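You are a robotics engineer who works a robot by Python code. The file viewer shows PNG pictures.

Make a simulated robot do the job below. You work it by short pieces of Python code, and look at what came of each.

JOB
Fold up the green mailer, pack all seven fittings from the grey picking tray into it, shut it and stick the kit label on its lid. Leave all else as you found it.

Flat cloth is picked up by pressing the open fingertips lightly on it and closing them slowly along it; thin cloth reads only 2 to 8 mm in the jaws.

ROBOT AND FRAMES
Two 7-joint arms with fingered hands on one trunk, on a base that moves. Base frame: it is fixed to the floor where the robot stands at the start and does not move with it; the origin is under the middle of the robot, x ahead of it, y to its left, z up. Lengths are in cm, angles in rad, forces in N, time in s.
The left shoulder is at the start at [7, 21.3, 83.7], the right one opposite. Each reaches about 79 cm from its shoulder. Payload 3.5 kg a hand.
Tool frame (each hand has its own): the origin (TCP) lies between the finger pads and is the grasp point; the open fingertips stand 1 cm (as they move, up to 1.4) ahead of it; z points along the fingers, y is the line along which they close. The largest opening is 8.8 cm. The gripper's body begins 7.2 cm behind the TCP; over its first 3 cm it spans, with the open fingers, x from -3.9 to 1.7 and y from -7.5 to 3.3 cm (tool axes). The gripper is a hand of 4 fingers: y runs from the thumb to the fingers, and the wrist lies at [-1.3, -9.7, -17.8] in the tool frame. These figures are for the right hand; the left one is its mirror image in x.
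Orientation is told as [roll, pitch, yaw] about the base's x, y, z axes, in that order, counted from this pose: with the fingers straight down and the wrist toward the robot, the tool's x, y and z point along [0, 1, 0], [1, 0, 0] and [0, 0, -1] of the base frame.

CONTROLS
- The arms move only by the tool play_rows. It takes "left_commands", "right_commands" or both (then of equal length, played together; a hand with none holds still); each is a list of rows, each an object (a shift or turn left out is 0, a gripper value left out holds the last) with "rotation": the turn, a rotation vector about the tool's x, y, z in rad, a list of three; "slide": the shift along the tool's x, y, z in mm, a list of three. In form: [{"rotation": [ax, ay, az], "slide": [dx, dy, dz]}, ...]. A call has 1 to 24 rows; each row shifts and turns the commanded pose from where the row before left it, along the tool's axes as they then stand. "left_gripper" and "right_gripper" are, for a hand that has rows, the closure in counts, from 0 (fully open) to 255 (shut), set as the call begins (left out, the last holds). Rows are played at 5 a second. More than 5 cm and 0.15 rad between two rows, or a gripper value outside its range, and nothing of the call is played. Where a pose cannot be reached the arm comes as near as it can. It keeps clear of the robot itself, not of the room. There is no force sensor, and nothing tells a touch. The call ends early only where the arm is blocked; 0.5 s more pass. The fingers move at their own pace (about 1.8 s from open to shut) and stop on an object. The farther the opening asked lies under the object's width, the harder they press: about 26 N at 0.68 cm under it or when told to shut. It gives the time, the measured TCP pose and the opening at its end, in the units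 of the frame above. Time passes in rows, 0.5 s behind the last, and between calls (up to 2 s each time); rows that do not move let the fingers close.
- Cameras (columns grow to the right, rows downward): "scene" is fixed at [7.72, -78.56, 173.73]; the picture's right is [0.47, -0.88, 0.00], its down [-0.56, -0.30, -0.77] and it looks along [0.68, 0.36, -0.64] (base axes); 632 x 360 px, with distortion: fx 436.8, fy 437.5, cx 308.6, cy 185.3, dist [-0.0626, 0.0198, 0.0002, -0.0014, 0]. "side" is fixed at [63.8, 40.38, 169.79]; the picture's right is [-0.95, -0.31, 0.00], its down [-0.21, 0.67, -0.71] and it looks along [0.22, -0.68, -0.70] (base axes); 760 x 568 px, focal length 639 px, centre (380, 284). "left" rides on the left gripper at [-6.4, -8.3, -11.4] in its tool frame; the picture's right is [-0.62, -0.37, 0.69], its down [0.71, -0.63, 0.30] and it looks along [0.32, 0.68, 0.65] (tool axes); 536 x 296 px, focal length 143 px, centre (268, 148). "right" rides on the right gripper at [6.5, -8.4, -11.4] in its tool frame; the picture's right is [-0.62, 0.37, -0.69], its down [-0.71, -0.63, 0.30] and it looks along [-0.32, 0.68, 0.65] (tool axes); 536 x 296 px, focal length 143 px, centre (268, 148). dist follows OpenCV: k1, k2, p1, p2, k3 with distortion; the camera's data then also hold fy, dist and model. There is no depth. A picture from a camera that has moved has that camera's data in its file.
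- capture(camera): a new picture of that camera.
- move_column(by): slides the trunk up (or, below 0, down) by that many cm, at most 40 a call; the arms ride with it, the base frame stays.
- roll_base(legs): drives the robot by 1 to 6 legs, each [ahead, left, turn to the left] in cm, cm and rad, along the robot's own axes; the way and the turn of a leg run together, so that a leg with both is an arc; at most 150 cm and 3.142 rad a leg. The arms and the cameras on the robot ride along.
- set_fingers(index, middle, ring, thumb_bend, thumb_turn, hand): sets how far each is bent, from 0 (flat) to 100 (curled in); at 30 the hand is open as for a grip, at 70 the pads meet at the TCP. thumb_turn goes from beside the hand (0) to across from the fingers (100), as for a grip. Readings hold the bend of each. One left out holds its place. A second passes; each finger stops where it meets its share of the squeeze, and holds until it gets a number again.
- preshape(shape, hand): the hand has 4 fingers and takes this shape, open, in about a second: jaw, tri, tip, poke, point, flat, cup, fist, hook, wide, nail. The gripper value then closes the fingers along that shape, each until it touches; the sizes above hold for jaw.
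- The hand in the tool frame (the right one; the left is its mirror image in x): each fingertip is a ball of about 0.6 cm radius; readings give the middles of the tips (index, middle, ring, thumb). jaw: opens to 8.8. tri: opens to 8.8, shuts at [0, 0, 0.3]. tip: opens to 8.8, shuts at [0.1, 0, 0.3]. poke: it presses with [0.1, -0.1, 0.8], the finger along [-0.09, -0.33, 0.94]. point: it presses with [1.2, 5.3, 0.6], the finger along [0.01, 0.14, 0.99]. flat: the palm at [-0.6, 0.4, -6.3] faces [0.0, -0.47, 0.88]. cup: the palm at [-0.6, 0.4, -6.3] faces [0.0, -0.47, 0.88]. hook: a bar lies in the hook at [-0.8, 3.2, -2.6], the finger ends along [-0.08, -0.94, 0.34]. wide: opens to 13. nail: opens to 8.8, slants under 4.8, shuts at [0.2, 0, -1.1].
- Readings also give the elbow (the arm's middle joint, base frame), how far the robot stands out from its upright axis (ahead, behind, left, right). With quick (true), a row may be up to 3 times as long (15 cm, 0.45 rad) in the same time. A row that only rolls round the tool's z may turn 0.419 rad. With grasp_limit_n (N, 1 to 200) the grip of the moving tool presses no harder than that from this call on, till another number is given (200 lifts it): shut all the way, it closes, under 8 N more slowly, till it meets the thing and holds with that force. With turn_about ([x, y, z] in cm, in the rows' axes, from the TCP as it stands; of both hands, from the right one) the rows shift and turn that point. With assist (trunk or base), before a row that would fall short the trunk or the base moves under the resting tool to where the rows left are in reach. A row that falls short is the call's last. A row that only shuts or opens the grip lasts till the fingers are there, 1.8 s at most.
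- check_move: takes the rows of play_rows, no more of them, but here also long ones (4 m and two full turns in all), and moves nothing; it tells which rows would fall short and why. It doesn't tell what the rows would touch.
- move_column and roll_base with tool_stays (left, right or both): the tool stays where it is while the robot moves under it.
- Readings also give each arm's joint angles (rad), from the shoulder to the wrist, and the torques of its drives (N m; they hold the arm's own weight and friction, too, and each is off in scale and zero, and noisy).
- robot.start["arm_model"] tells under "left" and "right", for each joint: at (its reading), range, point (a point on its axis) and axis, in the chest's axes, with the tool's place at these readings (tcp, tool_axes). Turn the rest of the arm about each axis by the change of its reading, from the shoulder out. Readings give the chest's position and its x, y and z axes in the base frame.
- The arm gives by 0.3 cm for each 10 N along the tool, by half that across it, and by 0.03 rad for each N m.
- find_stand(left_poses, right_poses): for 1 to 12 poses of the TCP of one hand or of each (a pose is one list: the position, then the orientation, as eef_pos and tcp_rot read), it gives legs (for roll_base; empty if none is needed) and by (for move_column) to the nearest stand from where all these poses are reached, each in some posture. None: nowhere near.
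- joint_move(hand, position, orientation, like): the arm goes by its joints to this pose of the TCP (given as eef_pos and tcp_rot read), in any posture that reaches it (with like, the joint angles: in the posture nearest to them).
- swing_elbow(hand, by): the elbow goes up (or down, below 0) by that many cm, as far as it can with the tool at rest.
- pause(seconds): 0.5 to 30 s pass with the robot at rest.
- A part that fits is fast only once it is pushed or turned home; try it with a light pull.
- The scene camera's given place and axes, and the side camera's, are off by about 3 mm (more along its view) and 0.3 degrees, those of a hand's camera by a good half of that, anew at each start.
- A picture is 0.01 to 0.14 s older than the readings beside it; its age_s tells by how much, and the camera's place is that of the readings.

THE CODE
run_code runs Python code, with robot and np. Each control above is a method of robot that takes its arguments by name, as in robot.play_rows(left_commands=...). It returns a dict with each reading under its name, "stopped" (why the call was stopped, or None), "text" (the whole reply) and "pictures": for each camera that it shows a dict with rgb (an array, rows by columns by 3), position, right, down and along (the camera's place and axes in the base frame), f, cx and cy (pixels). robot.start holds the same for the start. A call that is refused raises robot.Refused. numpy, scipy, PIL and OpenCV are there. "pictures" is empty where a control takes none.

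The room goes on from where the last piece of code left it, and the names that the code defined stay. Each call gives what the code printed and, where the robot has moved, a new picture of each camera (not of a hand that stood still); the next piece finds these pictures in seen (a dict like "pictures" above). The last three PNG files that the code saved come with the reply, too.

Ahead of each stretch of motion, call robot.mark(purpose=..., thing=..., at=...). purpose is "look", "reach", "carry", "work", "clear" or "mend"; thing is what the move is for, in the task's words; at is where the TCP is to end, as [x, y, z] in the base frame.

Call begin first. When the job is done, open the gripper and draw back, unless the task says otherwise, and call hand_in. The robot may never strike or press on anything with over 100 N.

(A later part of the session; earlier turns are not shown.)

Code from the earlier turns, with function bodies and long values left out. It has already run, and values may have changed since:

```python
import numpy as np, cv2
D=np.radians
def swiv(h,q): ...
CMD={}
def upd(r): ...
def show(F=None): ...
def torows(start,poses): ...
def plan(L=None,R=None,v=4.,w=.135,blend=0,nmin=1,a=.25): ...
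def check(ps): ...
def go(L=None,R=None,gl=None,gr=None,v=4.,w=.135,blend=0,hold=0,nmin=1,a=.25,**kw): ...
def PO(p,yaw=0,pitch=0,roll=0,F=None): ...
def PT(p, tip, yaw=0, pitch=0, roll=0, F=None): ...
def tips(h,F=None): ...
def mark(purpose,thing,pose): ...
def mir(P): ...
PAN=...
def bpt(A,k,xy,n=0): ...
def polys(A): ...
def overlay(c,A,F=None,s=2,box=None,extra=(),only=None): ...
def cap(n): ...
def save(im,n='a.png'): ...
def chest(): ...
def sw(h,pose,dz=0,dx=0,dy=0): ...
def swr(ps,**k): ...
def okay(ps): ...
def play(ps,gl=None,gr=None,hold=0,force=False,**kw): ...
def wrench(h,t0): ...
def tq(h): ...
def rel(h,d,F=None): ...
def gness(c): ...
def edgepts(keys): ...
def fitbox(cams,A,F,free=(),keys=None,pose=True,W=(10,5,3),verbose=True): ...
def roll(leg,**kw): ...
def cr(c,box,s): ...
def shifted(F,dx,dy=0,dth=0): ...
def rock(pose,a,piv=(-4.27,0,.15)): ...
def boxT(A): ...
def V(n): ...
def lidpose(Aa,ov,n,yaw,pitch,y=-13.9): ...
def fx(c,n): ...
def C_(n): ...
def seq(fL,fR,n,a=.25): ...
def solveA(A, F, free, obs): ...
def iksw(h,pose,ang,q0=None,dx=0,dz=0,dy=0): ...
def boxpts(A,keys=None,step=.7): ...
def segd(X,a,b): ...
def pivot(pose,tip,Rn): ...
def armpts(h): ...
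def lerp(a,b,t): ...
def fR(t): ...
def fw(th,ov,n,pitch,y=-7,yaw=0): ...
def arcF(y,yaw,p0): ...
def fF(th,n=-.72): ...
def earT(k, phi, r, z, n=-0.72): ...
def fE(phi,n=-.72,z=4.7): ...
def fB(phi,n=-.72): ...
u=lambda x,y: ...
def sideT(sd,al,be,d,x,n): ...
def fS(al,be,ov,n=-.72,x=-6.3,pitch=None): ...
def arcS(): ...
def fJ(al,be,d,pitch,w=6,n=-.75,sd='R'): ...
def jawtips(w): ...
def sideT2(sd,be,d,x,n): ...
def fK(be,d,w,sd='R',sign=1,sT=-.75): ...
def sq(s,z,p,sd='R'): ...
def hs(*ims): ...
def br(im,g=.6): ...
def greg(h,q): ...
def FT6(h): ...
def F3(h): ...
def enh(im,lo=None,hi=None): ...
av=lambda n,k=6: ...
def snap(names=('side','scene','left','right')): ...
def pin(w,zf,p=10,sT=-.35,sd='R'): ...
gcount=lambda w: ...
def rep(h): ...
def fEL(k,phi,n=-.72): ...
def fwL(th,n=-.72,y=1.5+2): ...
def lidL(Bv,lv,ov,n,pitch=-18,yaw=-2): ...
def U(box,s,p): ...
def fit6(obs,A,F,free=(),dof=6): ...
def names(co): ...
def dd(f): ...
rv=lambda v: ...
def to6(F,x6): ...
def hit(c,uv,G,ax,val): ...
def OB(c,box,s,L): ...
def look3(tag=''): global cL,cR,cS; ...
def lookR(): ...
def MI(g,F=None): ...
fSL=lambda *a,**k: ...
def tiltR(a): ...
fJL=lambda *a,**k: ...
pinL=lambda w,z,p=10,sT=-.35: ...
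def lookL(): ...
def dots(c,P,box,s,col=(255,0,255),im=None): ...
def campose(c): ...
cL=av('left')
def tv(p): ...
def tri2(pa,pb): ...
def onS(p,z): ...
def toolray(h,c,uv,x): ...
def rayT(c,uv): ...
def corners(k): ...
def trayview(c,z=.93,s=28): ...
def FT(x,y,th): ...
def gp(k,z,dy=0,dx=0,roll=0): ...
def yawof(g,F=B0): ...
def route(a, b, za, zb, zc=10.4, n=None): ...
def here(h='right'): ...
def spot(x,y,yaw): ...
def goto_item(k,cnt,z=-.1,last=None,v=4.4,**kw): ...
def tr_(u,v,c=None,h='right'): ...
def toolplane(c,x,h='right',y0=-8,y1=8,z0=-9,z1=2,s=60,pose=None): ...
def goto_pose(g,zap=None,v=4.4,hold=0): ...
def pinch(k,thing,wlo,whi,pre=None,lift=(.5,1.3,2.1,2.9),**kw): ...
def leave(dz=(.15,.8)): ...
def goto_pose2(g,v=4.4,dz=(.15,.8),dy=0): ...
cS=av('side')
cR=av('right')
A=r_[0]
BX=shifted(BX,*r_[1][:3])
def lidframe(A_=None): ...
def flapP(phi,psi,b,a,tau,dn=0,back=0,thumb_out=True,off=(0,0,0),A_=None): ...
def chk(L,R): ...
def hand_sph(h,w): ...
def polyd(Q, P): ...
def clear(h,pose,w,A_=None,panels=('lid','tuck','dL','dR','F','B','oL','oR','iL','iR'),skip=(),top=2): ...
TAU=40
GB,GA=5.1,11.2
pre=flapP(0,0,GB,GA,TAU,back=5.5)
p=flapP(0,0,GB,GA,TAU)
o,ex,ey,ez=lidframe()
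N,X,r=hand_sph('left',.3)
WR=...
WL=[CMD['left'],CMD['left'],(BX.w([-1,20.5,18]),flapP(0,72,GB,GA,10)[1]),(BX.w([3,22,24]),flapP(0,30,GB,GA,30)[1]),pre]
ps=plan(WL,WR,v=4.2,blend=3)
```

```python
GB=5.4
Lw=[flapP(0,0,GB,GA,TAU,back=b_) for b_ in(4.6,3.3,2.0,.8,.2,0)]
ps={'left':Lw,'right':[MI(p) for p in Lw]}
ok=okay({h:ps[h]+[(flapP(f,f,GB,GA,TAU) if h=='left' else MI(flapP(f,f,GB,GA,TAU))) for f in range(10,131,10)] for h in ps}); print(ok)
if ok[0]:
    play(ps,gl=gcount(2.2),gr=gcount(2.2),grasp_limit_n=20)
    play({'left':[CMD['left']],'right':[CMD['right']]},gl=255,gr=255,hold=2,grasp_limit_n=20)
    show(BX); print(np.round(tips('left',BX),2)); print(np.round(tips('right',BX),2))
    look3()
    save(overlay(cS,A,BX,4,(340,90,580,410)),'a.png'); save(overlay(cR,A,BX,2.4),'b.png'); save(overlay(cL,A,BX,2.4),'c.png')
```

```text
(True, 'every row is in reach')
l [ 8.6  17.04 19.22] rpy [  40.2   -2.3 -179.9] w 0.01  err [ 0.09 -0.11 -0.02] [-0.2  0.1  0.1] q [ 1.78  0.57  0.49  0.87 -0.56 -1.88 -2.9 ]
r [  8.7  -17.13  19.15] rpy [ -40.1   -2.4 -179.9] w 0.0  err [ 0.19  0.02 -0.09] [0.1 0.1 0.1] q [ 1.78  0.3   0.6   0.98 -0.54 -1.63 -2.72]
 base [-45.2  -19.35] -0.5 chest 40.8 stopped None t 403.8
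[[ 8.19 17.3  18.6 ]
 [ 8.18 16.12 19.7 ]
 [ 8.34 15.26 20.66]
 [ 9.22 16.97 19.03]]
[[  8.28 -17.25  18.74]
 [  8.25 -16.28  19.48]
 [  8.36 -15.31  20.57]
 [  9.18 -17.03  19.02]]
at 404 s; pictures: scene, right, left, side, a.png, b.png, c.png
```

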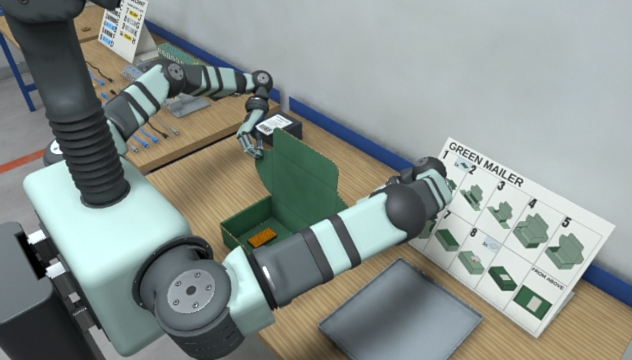

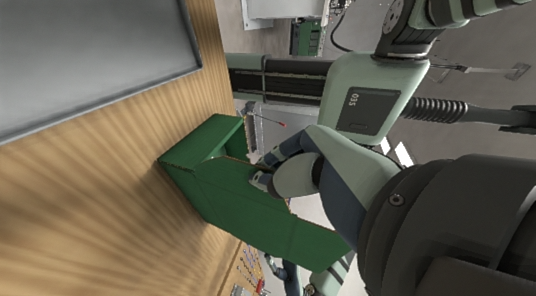

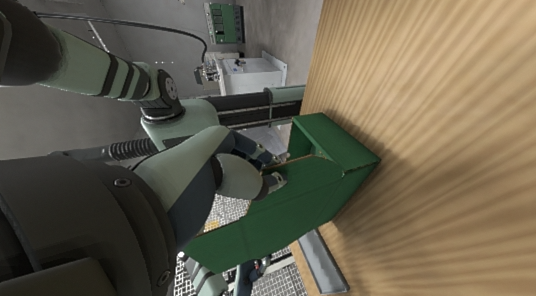

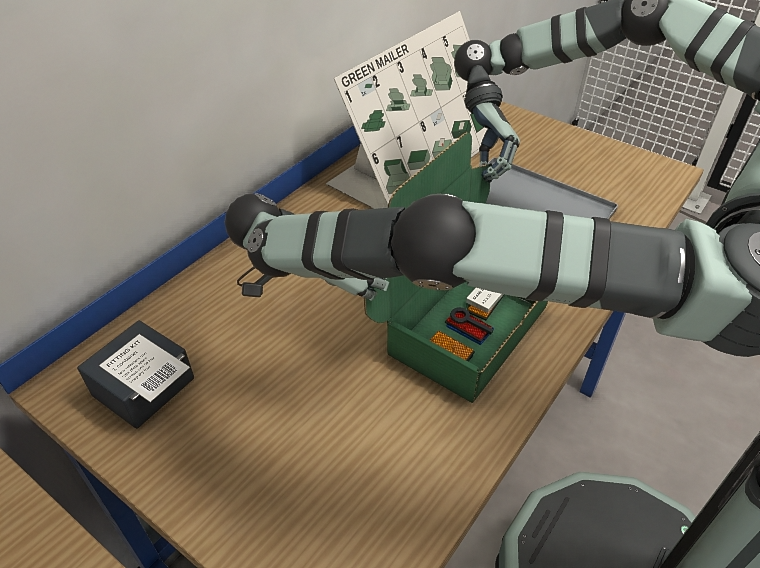

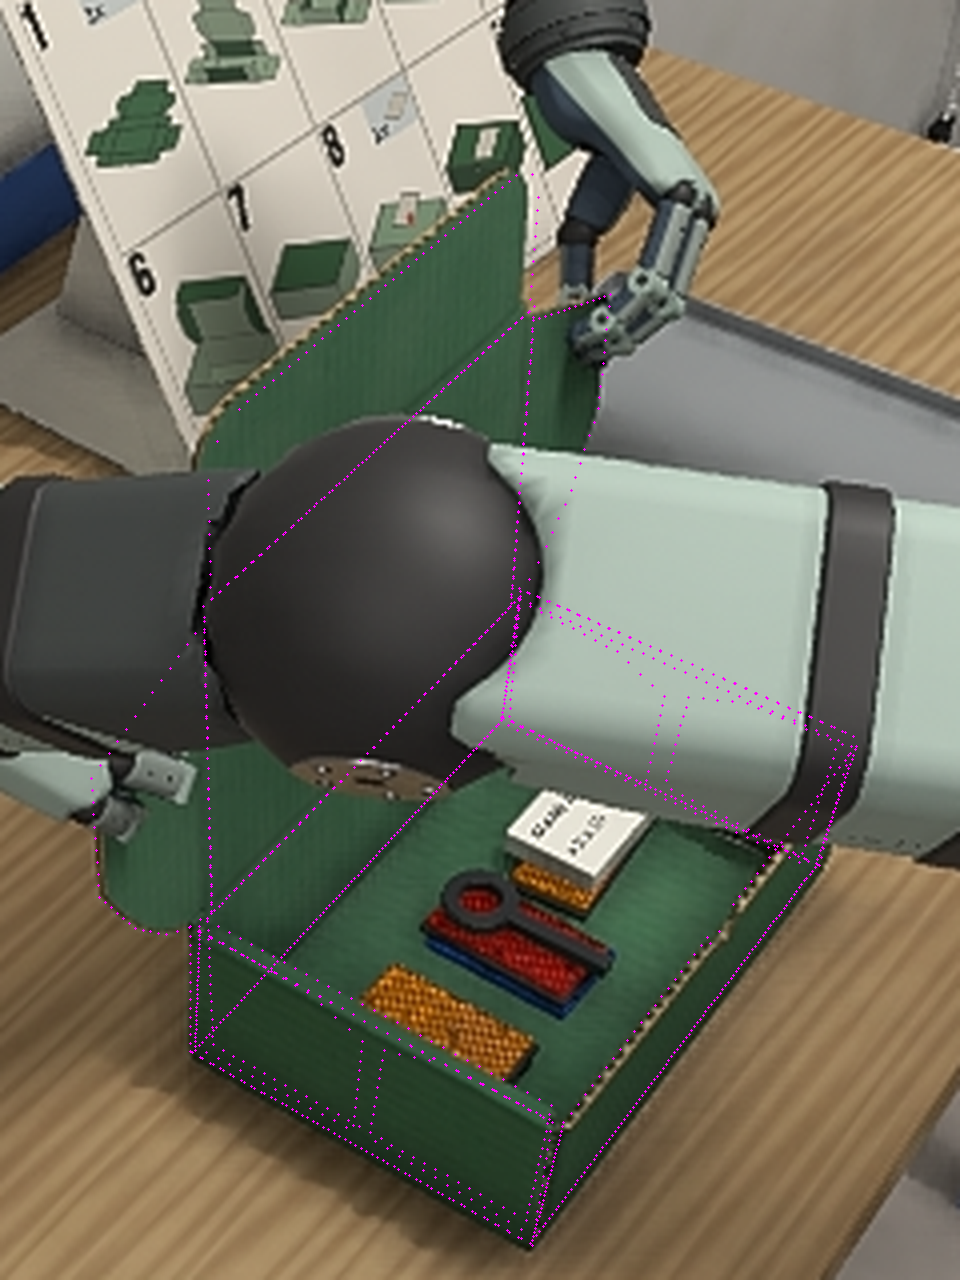

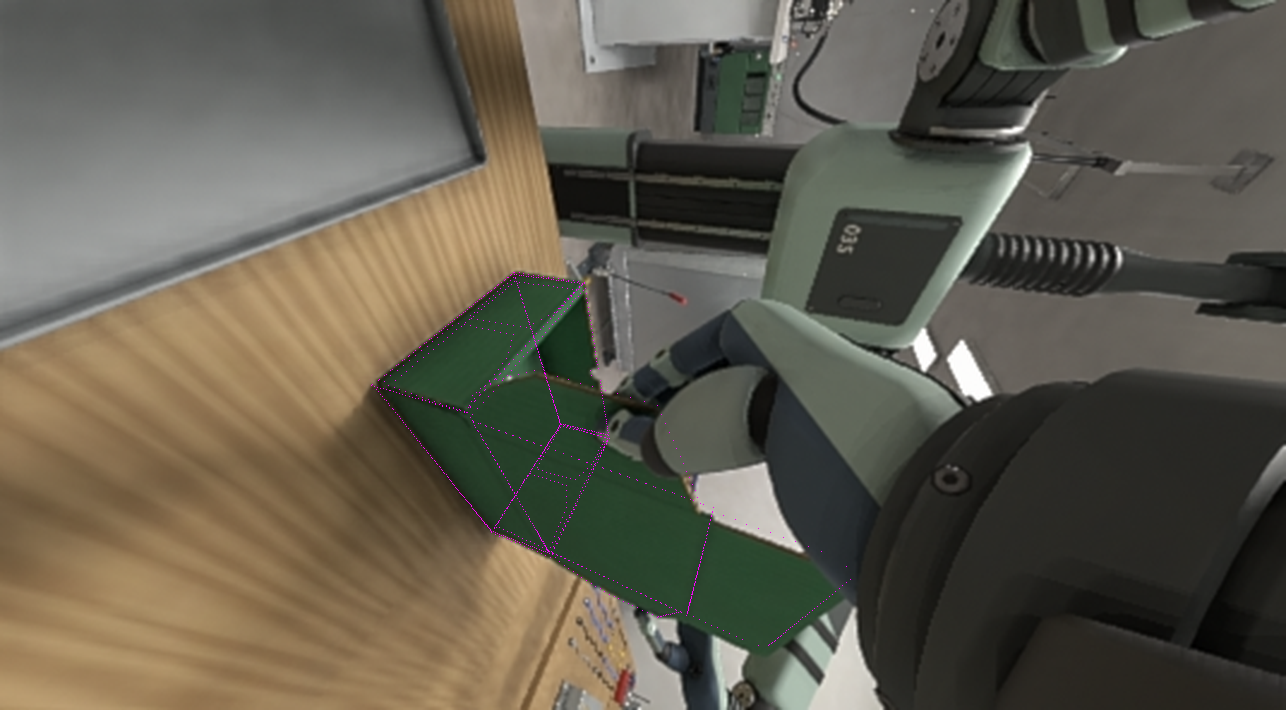

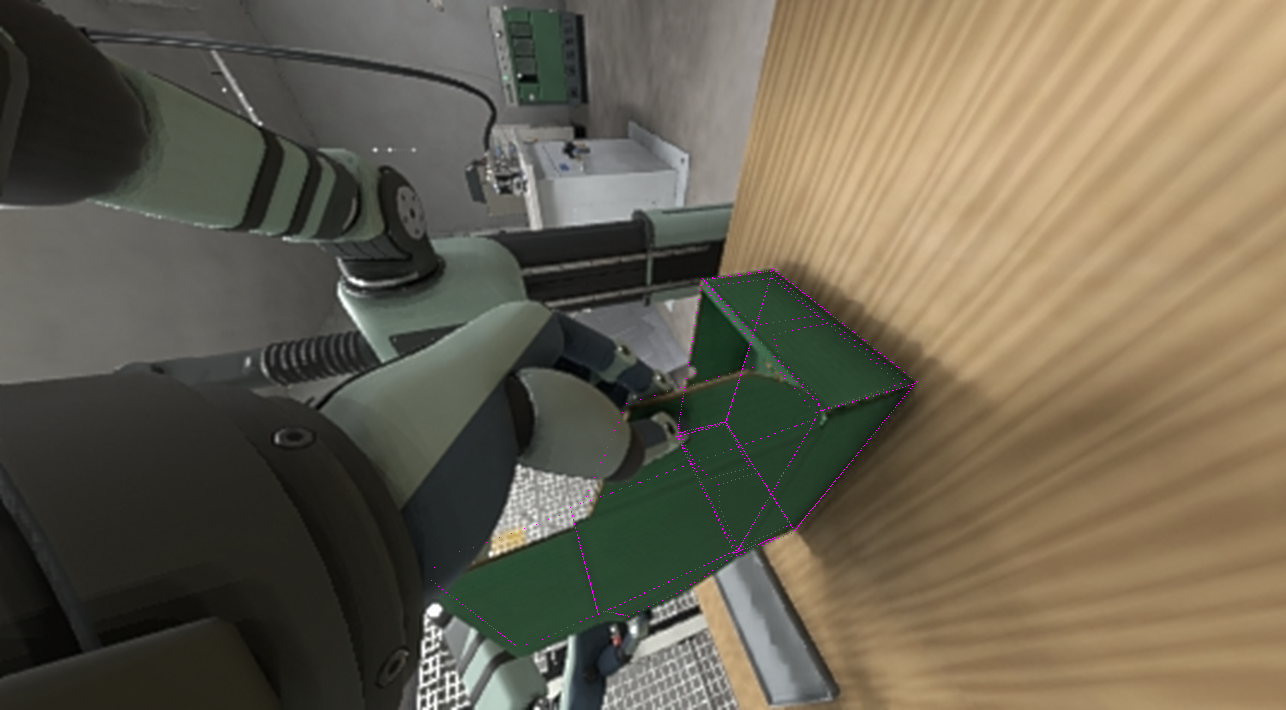

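```python
def arc(fs,**kw):
    Lw=[flapP(f,f,GB,GA,TAU,**kw) for f in fs]; return {'left':Lw,'right':[MI(p) for p in Lw]}
ps=arc([3,9,16,24,32,40,48,56,64,72,78,81])
mark('work','side flaps of the mailer lid',MI(flapP(124,124,GB,GA,TAU)))
play(ps)
show(BX); print(np.round(tips('left',BX),2)); print(np.round(tips('right',BX),2))
look3(); A2=dict(A,dL=81,dR=81)
save(overlay(cS,A2,BX,4,(340,90,580,410)),'a.png'); save(overlay(cR,A2,BX,2.4),'b.png'); save(overlay(cL,A2,BX,2.4),'c.png')
```

```text
l [ 3.24 12.45 19.33] rpy [ 37.9  -0.3 -99.2] w 0.05  err [ 0.06 -0.15 -0.12] [ 0.  -0.1 -0.2] q [ 2.55  0.58 -0.25  2.21 -0.59 -0.16 -2.39]
r [  3.2  -12.77  19.4 ] rpy [-37.6  -0.4  99.2] w 0.0  err [ 0.02 -0.18 -0.05] [0.  0.1 0.2] q [ 2.33  0.4   0.37  2.24 -0.28  0.22 -2.11]
 base [-45.2  -19.35] -0.5 chest 40.5 stopped None t 407.3
[[ 3.12 12.1  19.1 ]
 [ 3.95 11.88 19.68]
 [ 5.02 11.75 20.64]
 [ 3.52 13.06 19.19]]
[[  2.98 -12.48  18.9 ]
 [  3.92 -12.18  19.64]
 [  4.96 -11.97  20.81]
 [  3.44 -13.34  19.33]]
at 407 s; pictures: scene, right, left, side, a.png, b.png, c.png
```

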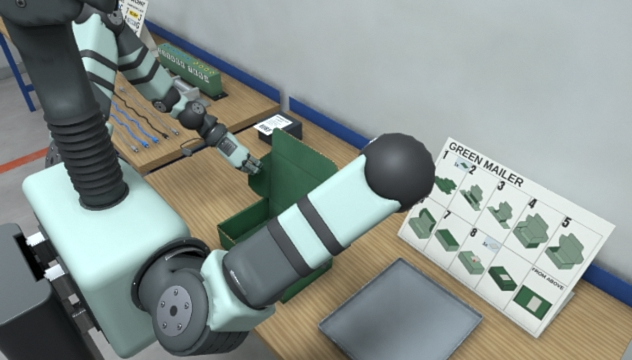

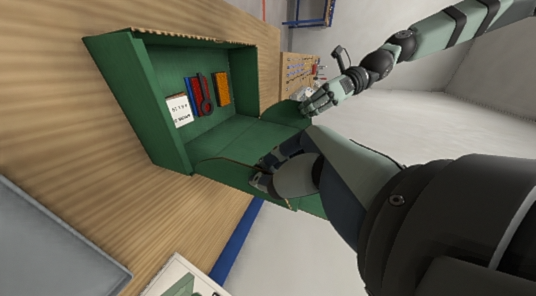

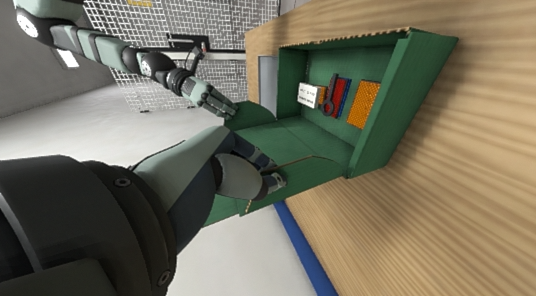

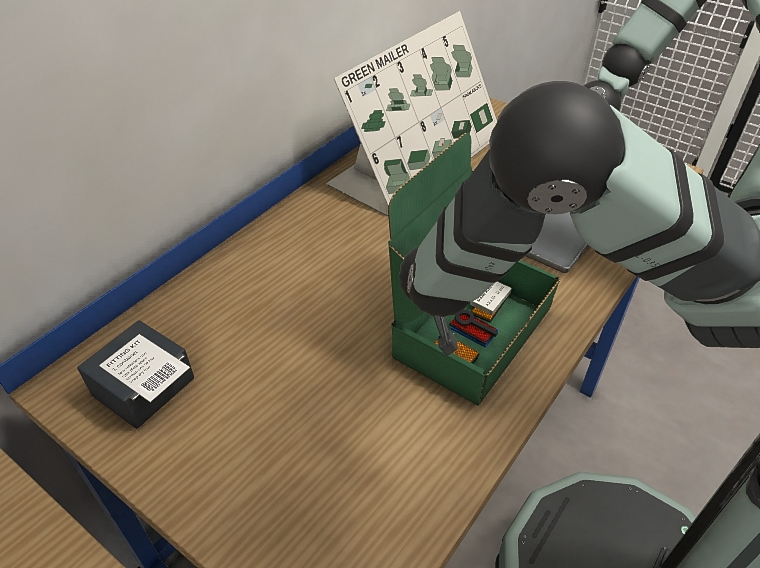

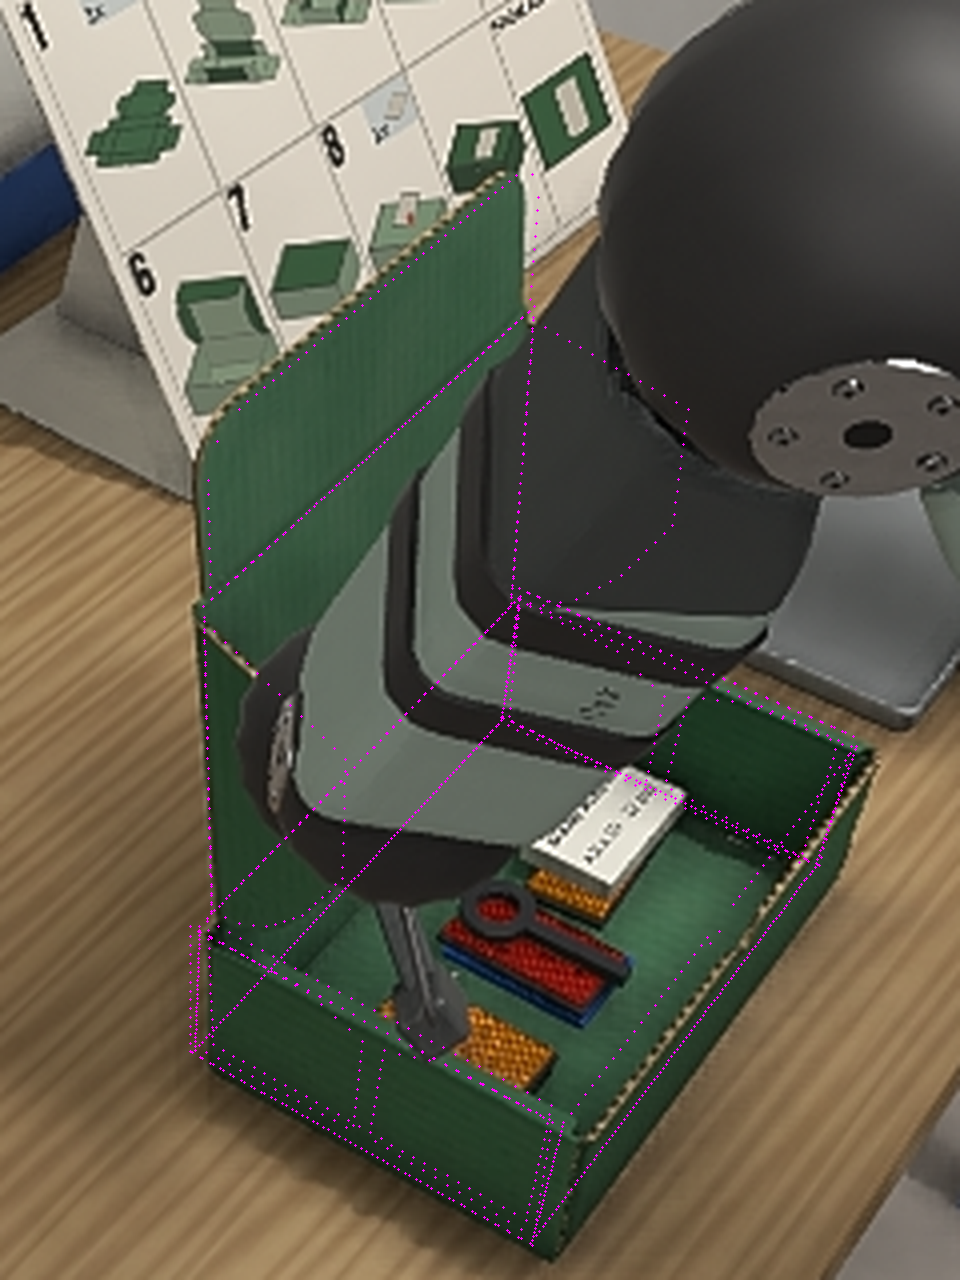

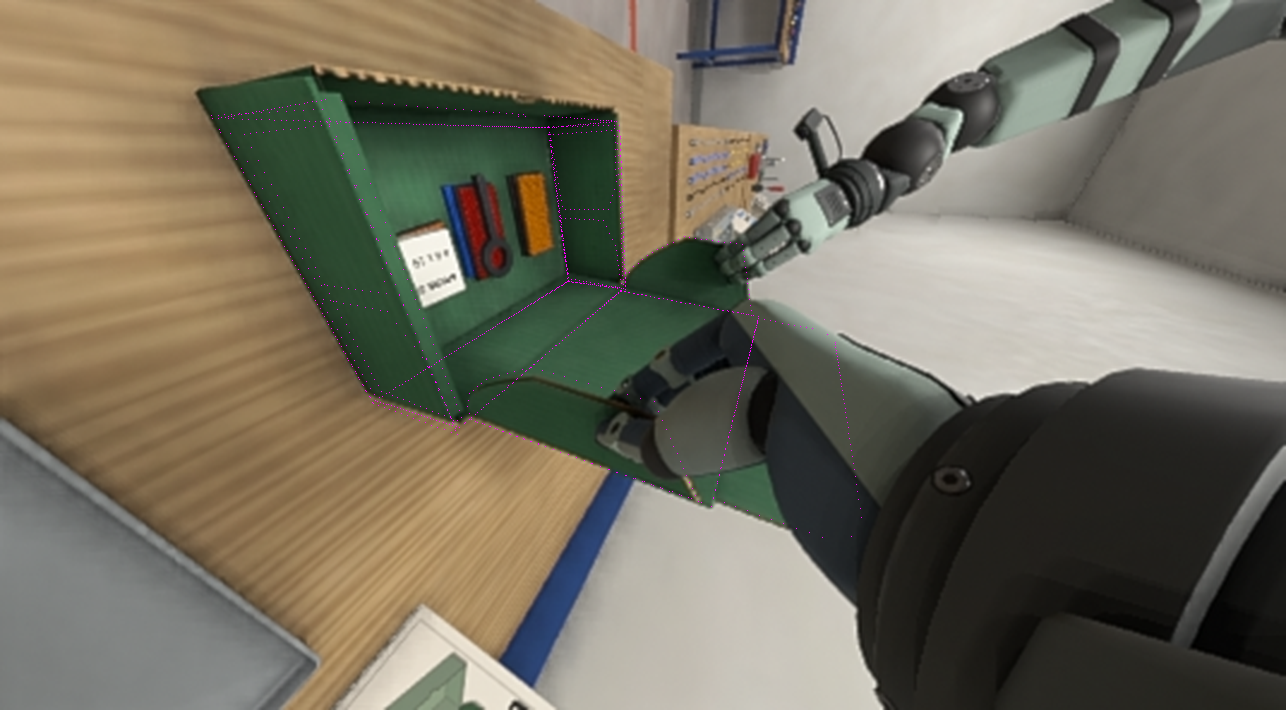

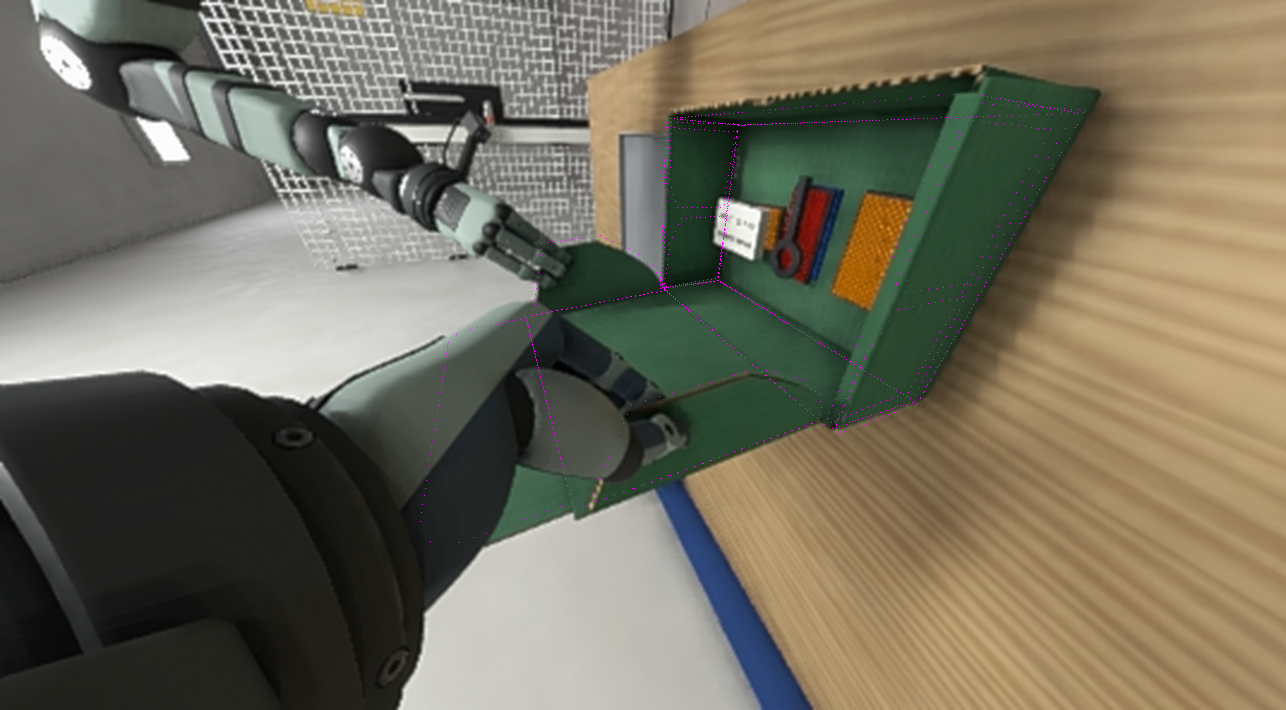

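```python
obs=OB(cS,(340,90),4,[('base',(-8.2,12.78),(553,1260)),('base',(8.2,12.78),(211,1068)),('base',(-8.2,-12.78),(845,868)),('lid',(32,11.75),(196,608)),('lid',(32,-11.3),(525,310))])
obs+=OB(cR,(0,0),2.4,[('base',(-8.2,-12.78),(198,92)),('base',(8.2,-12.78),(368,393)),('lid',(32,-11.75),(712,505))])
obs+=OB(cL,(0,0),2.4,[('base',(-8.2,12.78),(1100,91)),('base',(8.2,12.78),(923,398)),('lid',(32,11.75),(577,517))])
r6=fit6(obs,A2,BX,free=('lid',),dof=6)
r_=fit6(obs,A2,BX,free=('lid',),dof=3)
```

```text
dx,dy,dth,dz,ry,rx [-0.89 -0.04 -0.2  -0.   -0.39 -0.6 ] {'lid': np.float64(-7.8)}
res [-1.1 -0.7 -0.3 -1.4 -2.1  1.2 -0.2  0.4 -0.4  0.1  0.3 -0.1 -0.1 -0.   0.6  0.3 -0.1 -1.  -0.1 -2.2  0.3 -0.7]
dx,dy,dth,dz,ry,rx [-0.9   0.05 -0.06] {'lid': np.float64(-7.4)}
res [-1.  -1.  -0.5 -1.2 -2.5  1.6  0.4 -0.5 -0.3  0.4  0.9  0.2 -0.2 -0.5 -1.   1.1  0.2 -1.7  0.3 -1.9 -0.6 -1.5]
at 407 s; pictures: none, as the robot has not moved
```

```python
A=r_[0]; BX=shifted(BX,*r_[1][:3])
obs2=OB(cL,(0,0),2.4,[('dR',(22.9,-18.68),(598,240)),('dL',(22.9,18.68),(750,374))])+OB(cR,(0,0),2.4,[('dR',(22.9,-18.68),(527,377)),('dL',(22.9,18.68),(690,238))])
print(solveA(A,BX,('dL','dR'),obs2))
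from scipy.spatial.transform import Rotation as Rot_
def about(pose,p0,ax,deg):
    R_=Rot_.from_rotvec(np.asarray(ax)/np.linalg.norm(ax)*D(deg)).as_matrix(); return p0+R_@(pose[0]-p0),R_@pose[1]
def flapturn(h,pose,deg,A_=None):
    o,ex,ey,ez=lidframe(A_); s=1 if h=='left' else -1
    return about(pose,BX.w(o+s*11.75*ey),BX.R@ez,s*deg)
G0={h:CMD[h] for h in('left','right')}
for d_ in(20,43):
    for h in G0: p=flapturn(h,G0[h],d_); print(h,np.round(BX.l(p[0]),2),clear(h,p,0,dict(A,dL=81+d_,dR=81+d_),skip=[('dL','*'),('dR','*')]))
print(okay({h:[flapturn(h,G0[h],d_) for d_ in(8,16,24,32,40,46)] for h in G0}))
```

```text
{'dL': 78.5, 'dR': 73.3} res [-1.4 -3.1  2.3 -2.  -0.4 -0.3 -0.2 -1.8]
{'B': 91, 'lid': np.float64(-7.410566526377981), 'F': 87, 'eFR': 90, 'eBR': 90, 'oR': 89, 'sR': 90, 'iR': 90, 'eFL': 90, 'eBL': 92, 'oL': 89, 'sL': 90, 'iL': 90, 'dL': 78.4874731938208, 'dR': 73.34729000194855, 'tuck': 0}
left [ 4.11 10.71 19.45] [(2.5, 'lid', 'rT'), (3.5, 'lid', 'mT')]
right [  4.11 -10.8   19.45] [(2.5, 'lid', 'rT'), (3.5, 'lid', 'mT')]
left [ 4.92  8.76 19.36] [(1.7, 'lid', 'rT'), (2.3, 'lid', 'rD')]
right [ 4.89 -8.84 19.36] [(1.8, 'lid', 'rT'), (2.3, 'lid', 'rD')]
(True, 'every row is in reach')
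at 407 s; pictures: scene, side
```

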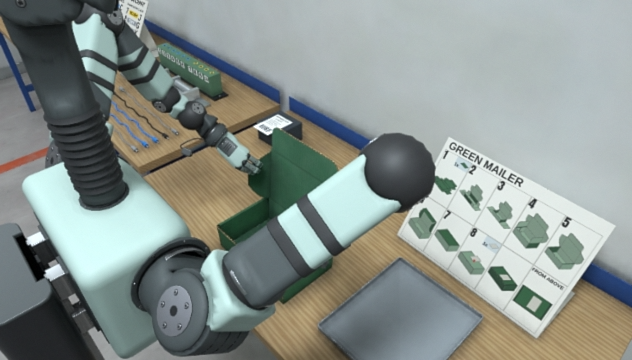

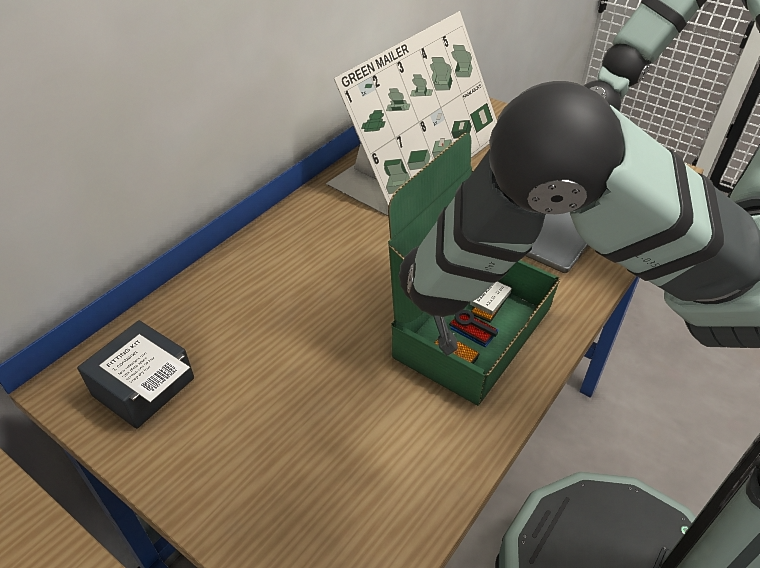

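```python
DL,DR=44,47.5
fr=[.08,.24,.42,.6,.77,.92,1]
ps={'left':[flapturn('left',G0['left'],DL*f) for f in fr],'right':[flapturn('right',G0['right'],DR*f) for f in fr]}
play(ps)
show(BX); print(np.round(tips('left',BX),2)); print(np.round(tips('right',BX),2))
look3(); A2=dict(A,dL=123,dR=122)
save(overlay(cS,A2,BX,4,(340,90,580,410)),'a.png'); save(overlay(cR,A2,BX,2.4),'b.png'); save(overlay(cL,A2,BX,2.4),'c.png')
```

```text
l [ 5.09  8.57 19.45] rpy [ 39.    4.4 -55.2] w 0.08  err [ 0.11 -0.11  0.1 ] [ 0.2 -0.1 -0.1] q [ 2.55 -0.01  0.12  2.43 -0.06  0.72 -1.15]
r [ 5.27 -8.64 19.34] rpy [-38.8   4.7  51.9] w 0.0  err [ 0.14 -0.13  0.  ] [0.1 0.2 0.1] q [ 2.42 -0.27  0.8   2.12  0.75  0.45 -0.48]
 base [-45.2  -19.35] -0.5 chest 40.6 stopped None t 409.9
[[ 5.09  8.04 18.85]
 [ 6.08  8.68 19.93]
 [ 6.84  9.2  20.91]
 [ 4.86  9.22 19.37]]
[[ 5.21 -8.25 18.68]
 [ 6.14 -8.75 19.65]
 [ 6.91 -9.38 20.74]
 [ 4.85 -9.29 19.33]]
at 410 s; pictures: scene, right, left, side, a.png, b.png, c.png
```

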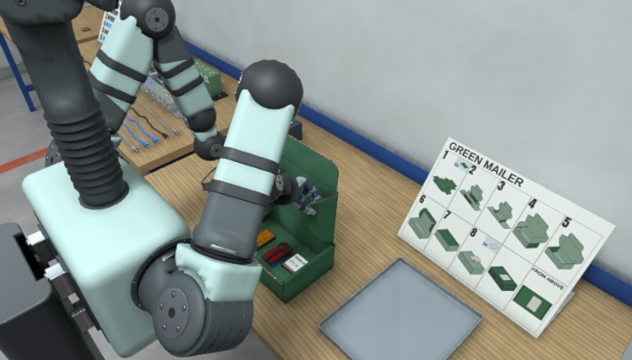

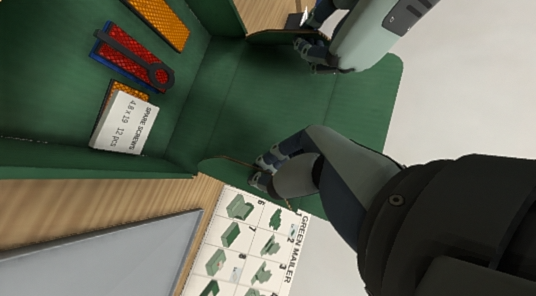

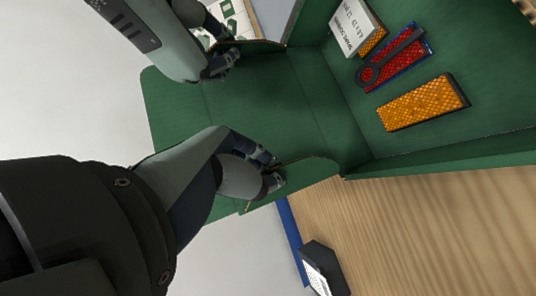

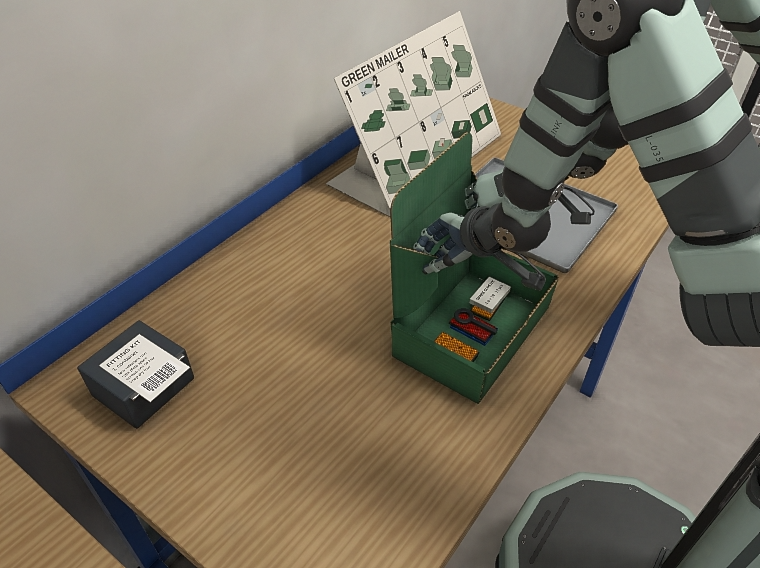

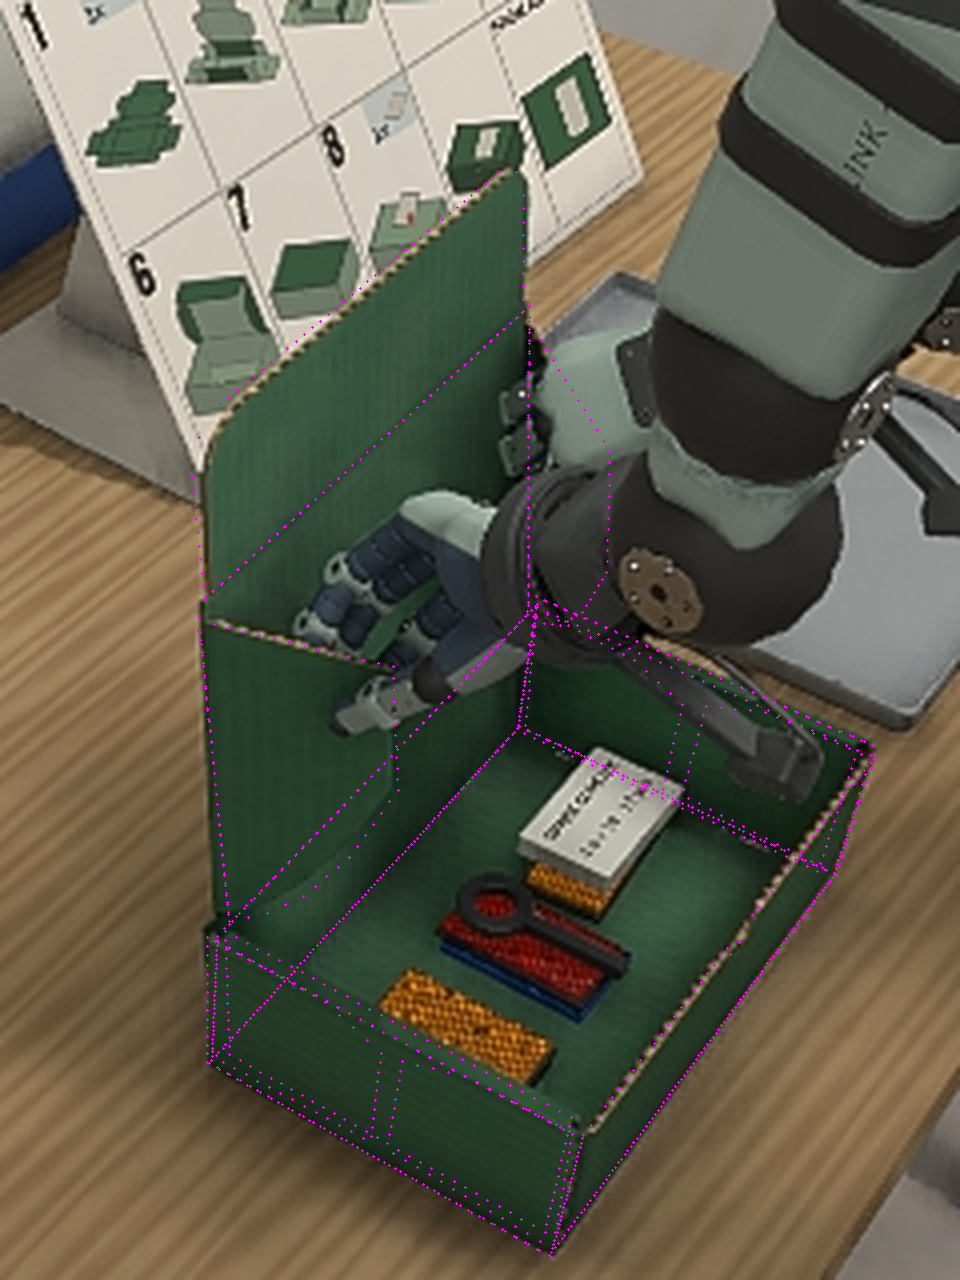

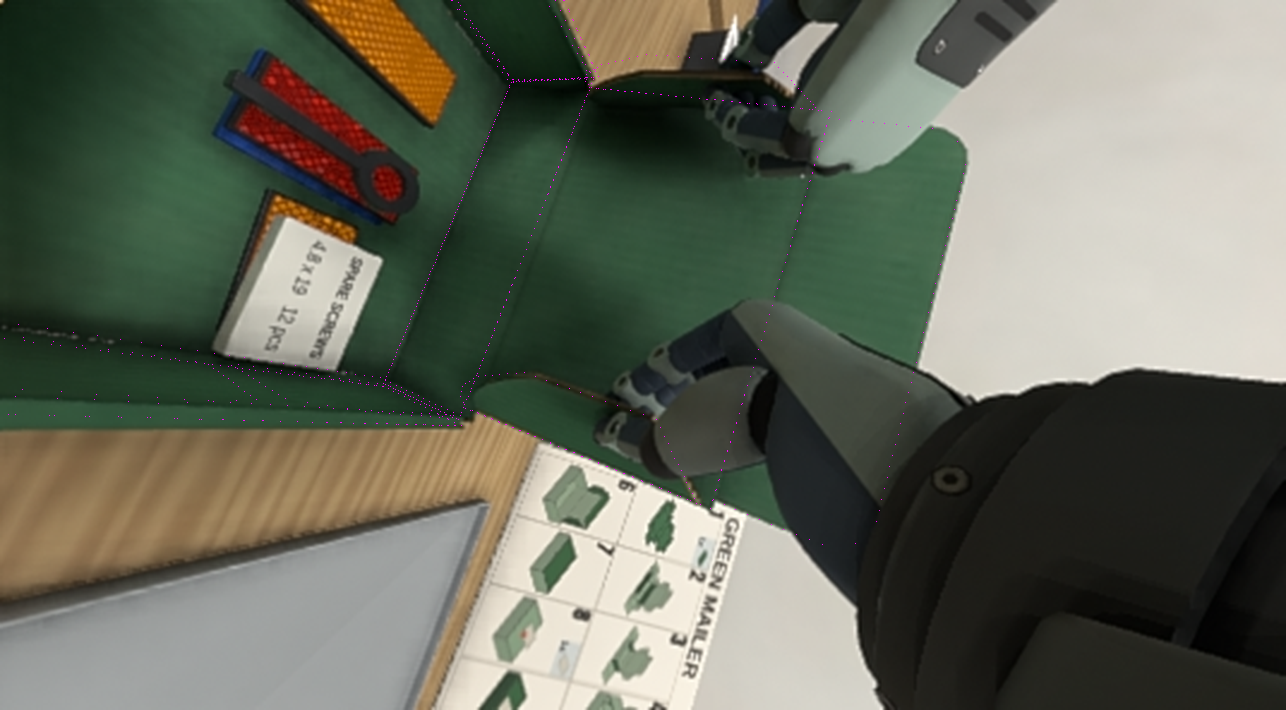

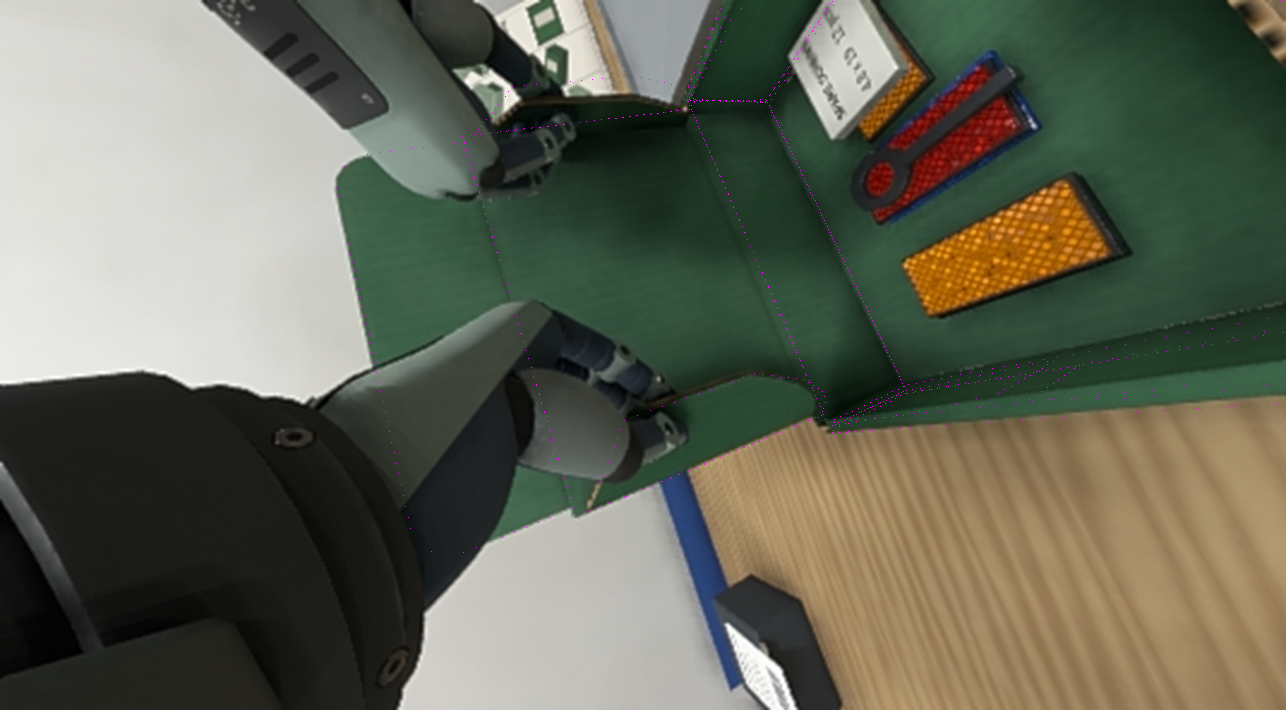

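```python
fr=[.15,.45,.75,.93,1]
ps={'left':[flapturn('left',G0['left'],DL-33*f) for f in fr],'right':[flapturn('right',G0['right'],DR-33*f) for f in fr]}
mark('clear','side flaps of the mailer lid',ps['right'][-1])
play(ps,gl=gcount(4.0),gr=gcount(4.0))
show(BX); print(np.round(tips('left',BX),2)); print(np.round(tips('right',BX),2))
look3(); A2=dict(A,dL=90,dR=90)
save(overlay(cS,A2,BX,4,(340,90,580,410)),'a.png'); save(overlay(cR,A2,BX,2.4),'b.png'); save(overlay(cL,A2,BX,2.4),'c.png')
```

```text
Traceback (most recent call last):
  File "code191", line 5, in <module>
    play(ps,gl=gcount(4.0),gr=gcount(4.0))
    ~~~~^^^^^^^^^^^^^^^^^^^^^^^^^^^^^^^^^^
Refused: row 2 steps farther than a row can; nothing moved
at 410 s; pictures: scene, side
```

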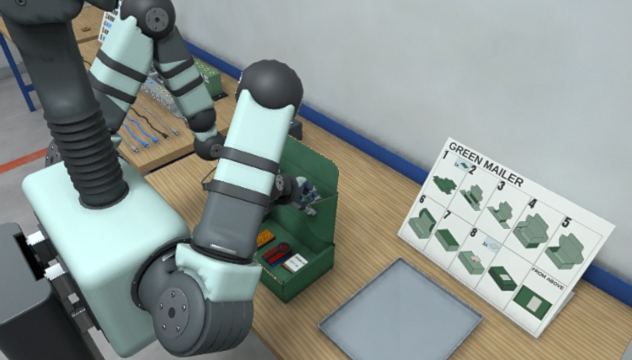

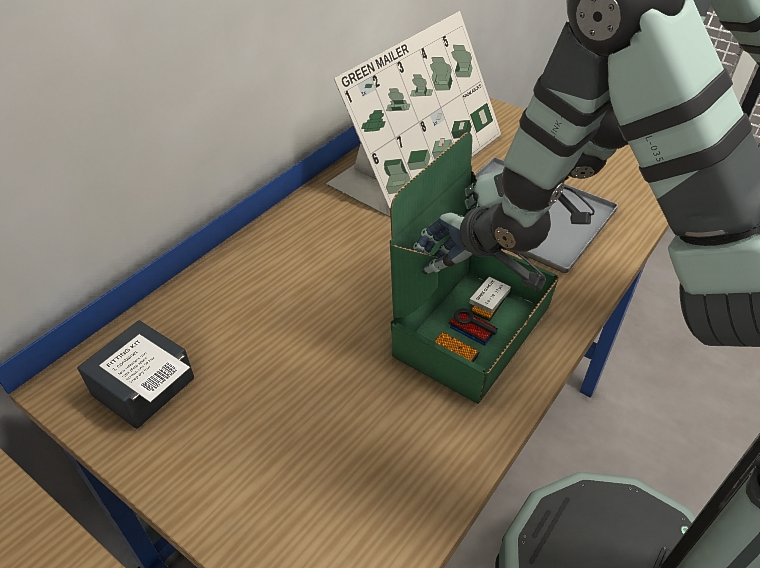

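```python
print(np.round(BX.l(CMD['left'][0]),2),np.round(BX.l(CMD['right'][0]),2))
fr=[.15,.39,.63,.86,1]
ps={'left':[flapturn('left',G0['left'],DL-33*f) for f in fr],'right':[flapturn('right',G0['right'],DR-33*f) for f in fr]}
mark('clear','side flaps of the mailer lid',ps['right'][-1])
play(ps,gl=gcount(4.0),gr=gcount(4.0))
show(BX); print(np.round(tips('left',BX),2)); print(np.round(tips('right',BX),2))
look3(); A2=dict(A,dL=90,dR=90)
save(overlay(cS,A2,BX,4,(340,90,580,410)),'a.png'); save(overlay(cR,A2,BX,2.4),'b.png'); save(overlay(cL,A2,BX,2.4),'c.png')
```

```text
[ 4.98  8.69 19.35] [ 5.13 -8.5  19.34]
l [ 4.18 11.48 19.31] rpy [ 37.9   1.  -88. ] w 3.68  err [ 0.17 -0.05 -0.15] [ 0.1 -0.3 -0. ] q [ 2.56  0.55 -0.19  2.33 -0.52  0.11 -2.28]
r [  4.16 -11.48  19.38] rpy [-37.8   1.5  84.6] w 3.75  err [ 0.12 -0.18 -0.08] [-0.3 -0.  -0. ] q [ 2.31  0.32  0.57  2.3   0.02  0.52 -1.74]
 base [-45.2  -19.35] -0.5 chest 40.6 stopped None t 411.4
[[ 4.13  8.91 18.66]
 [ 5.17  8.93 19.54]
 [ 6.04  9.1  20.79]
 [ 4.27 14.31 19.14]]
[[  4.22  -8.96  18.77]
 [  5.23  -9.    19.7 ]
 [  6.21  -9.18  20.8 ]
 [  4.12 -14.08  19.33]]
at 411 s; pictures: scene, right, left, side, a.png, b.png, c.png
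```

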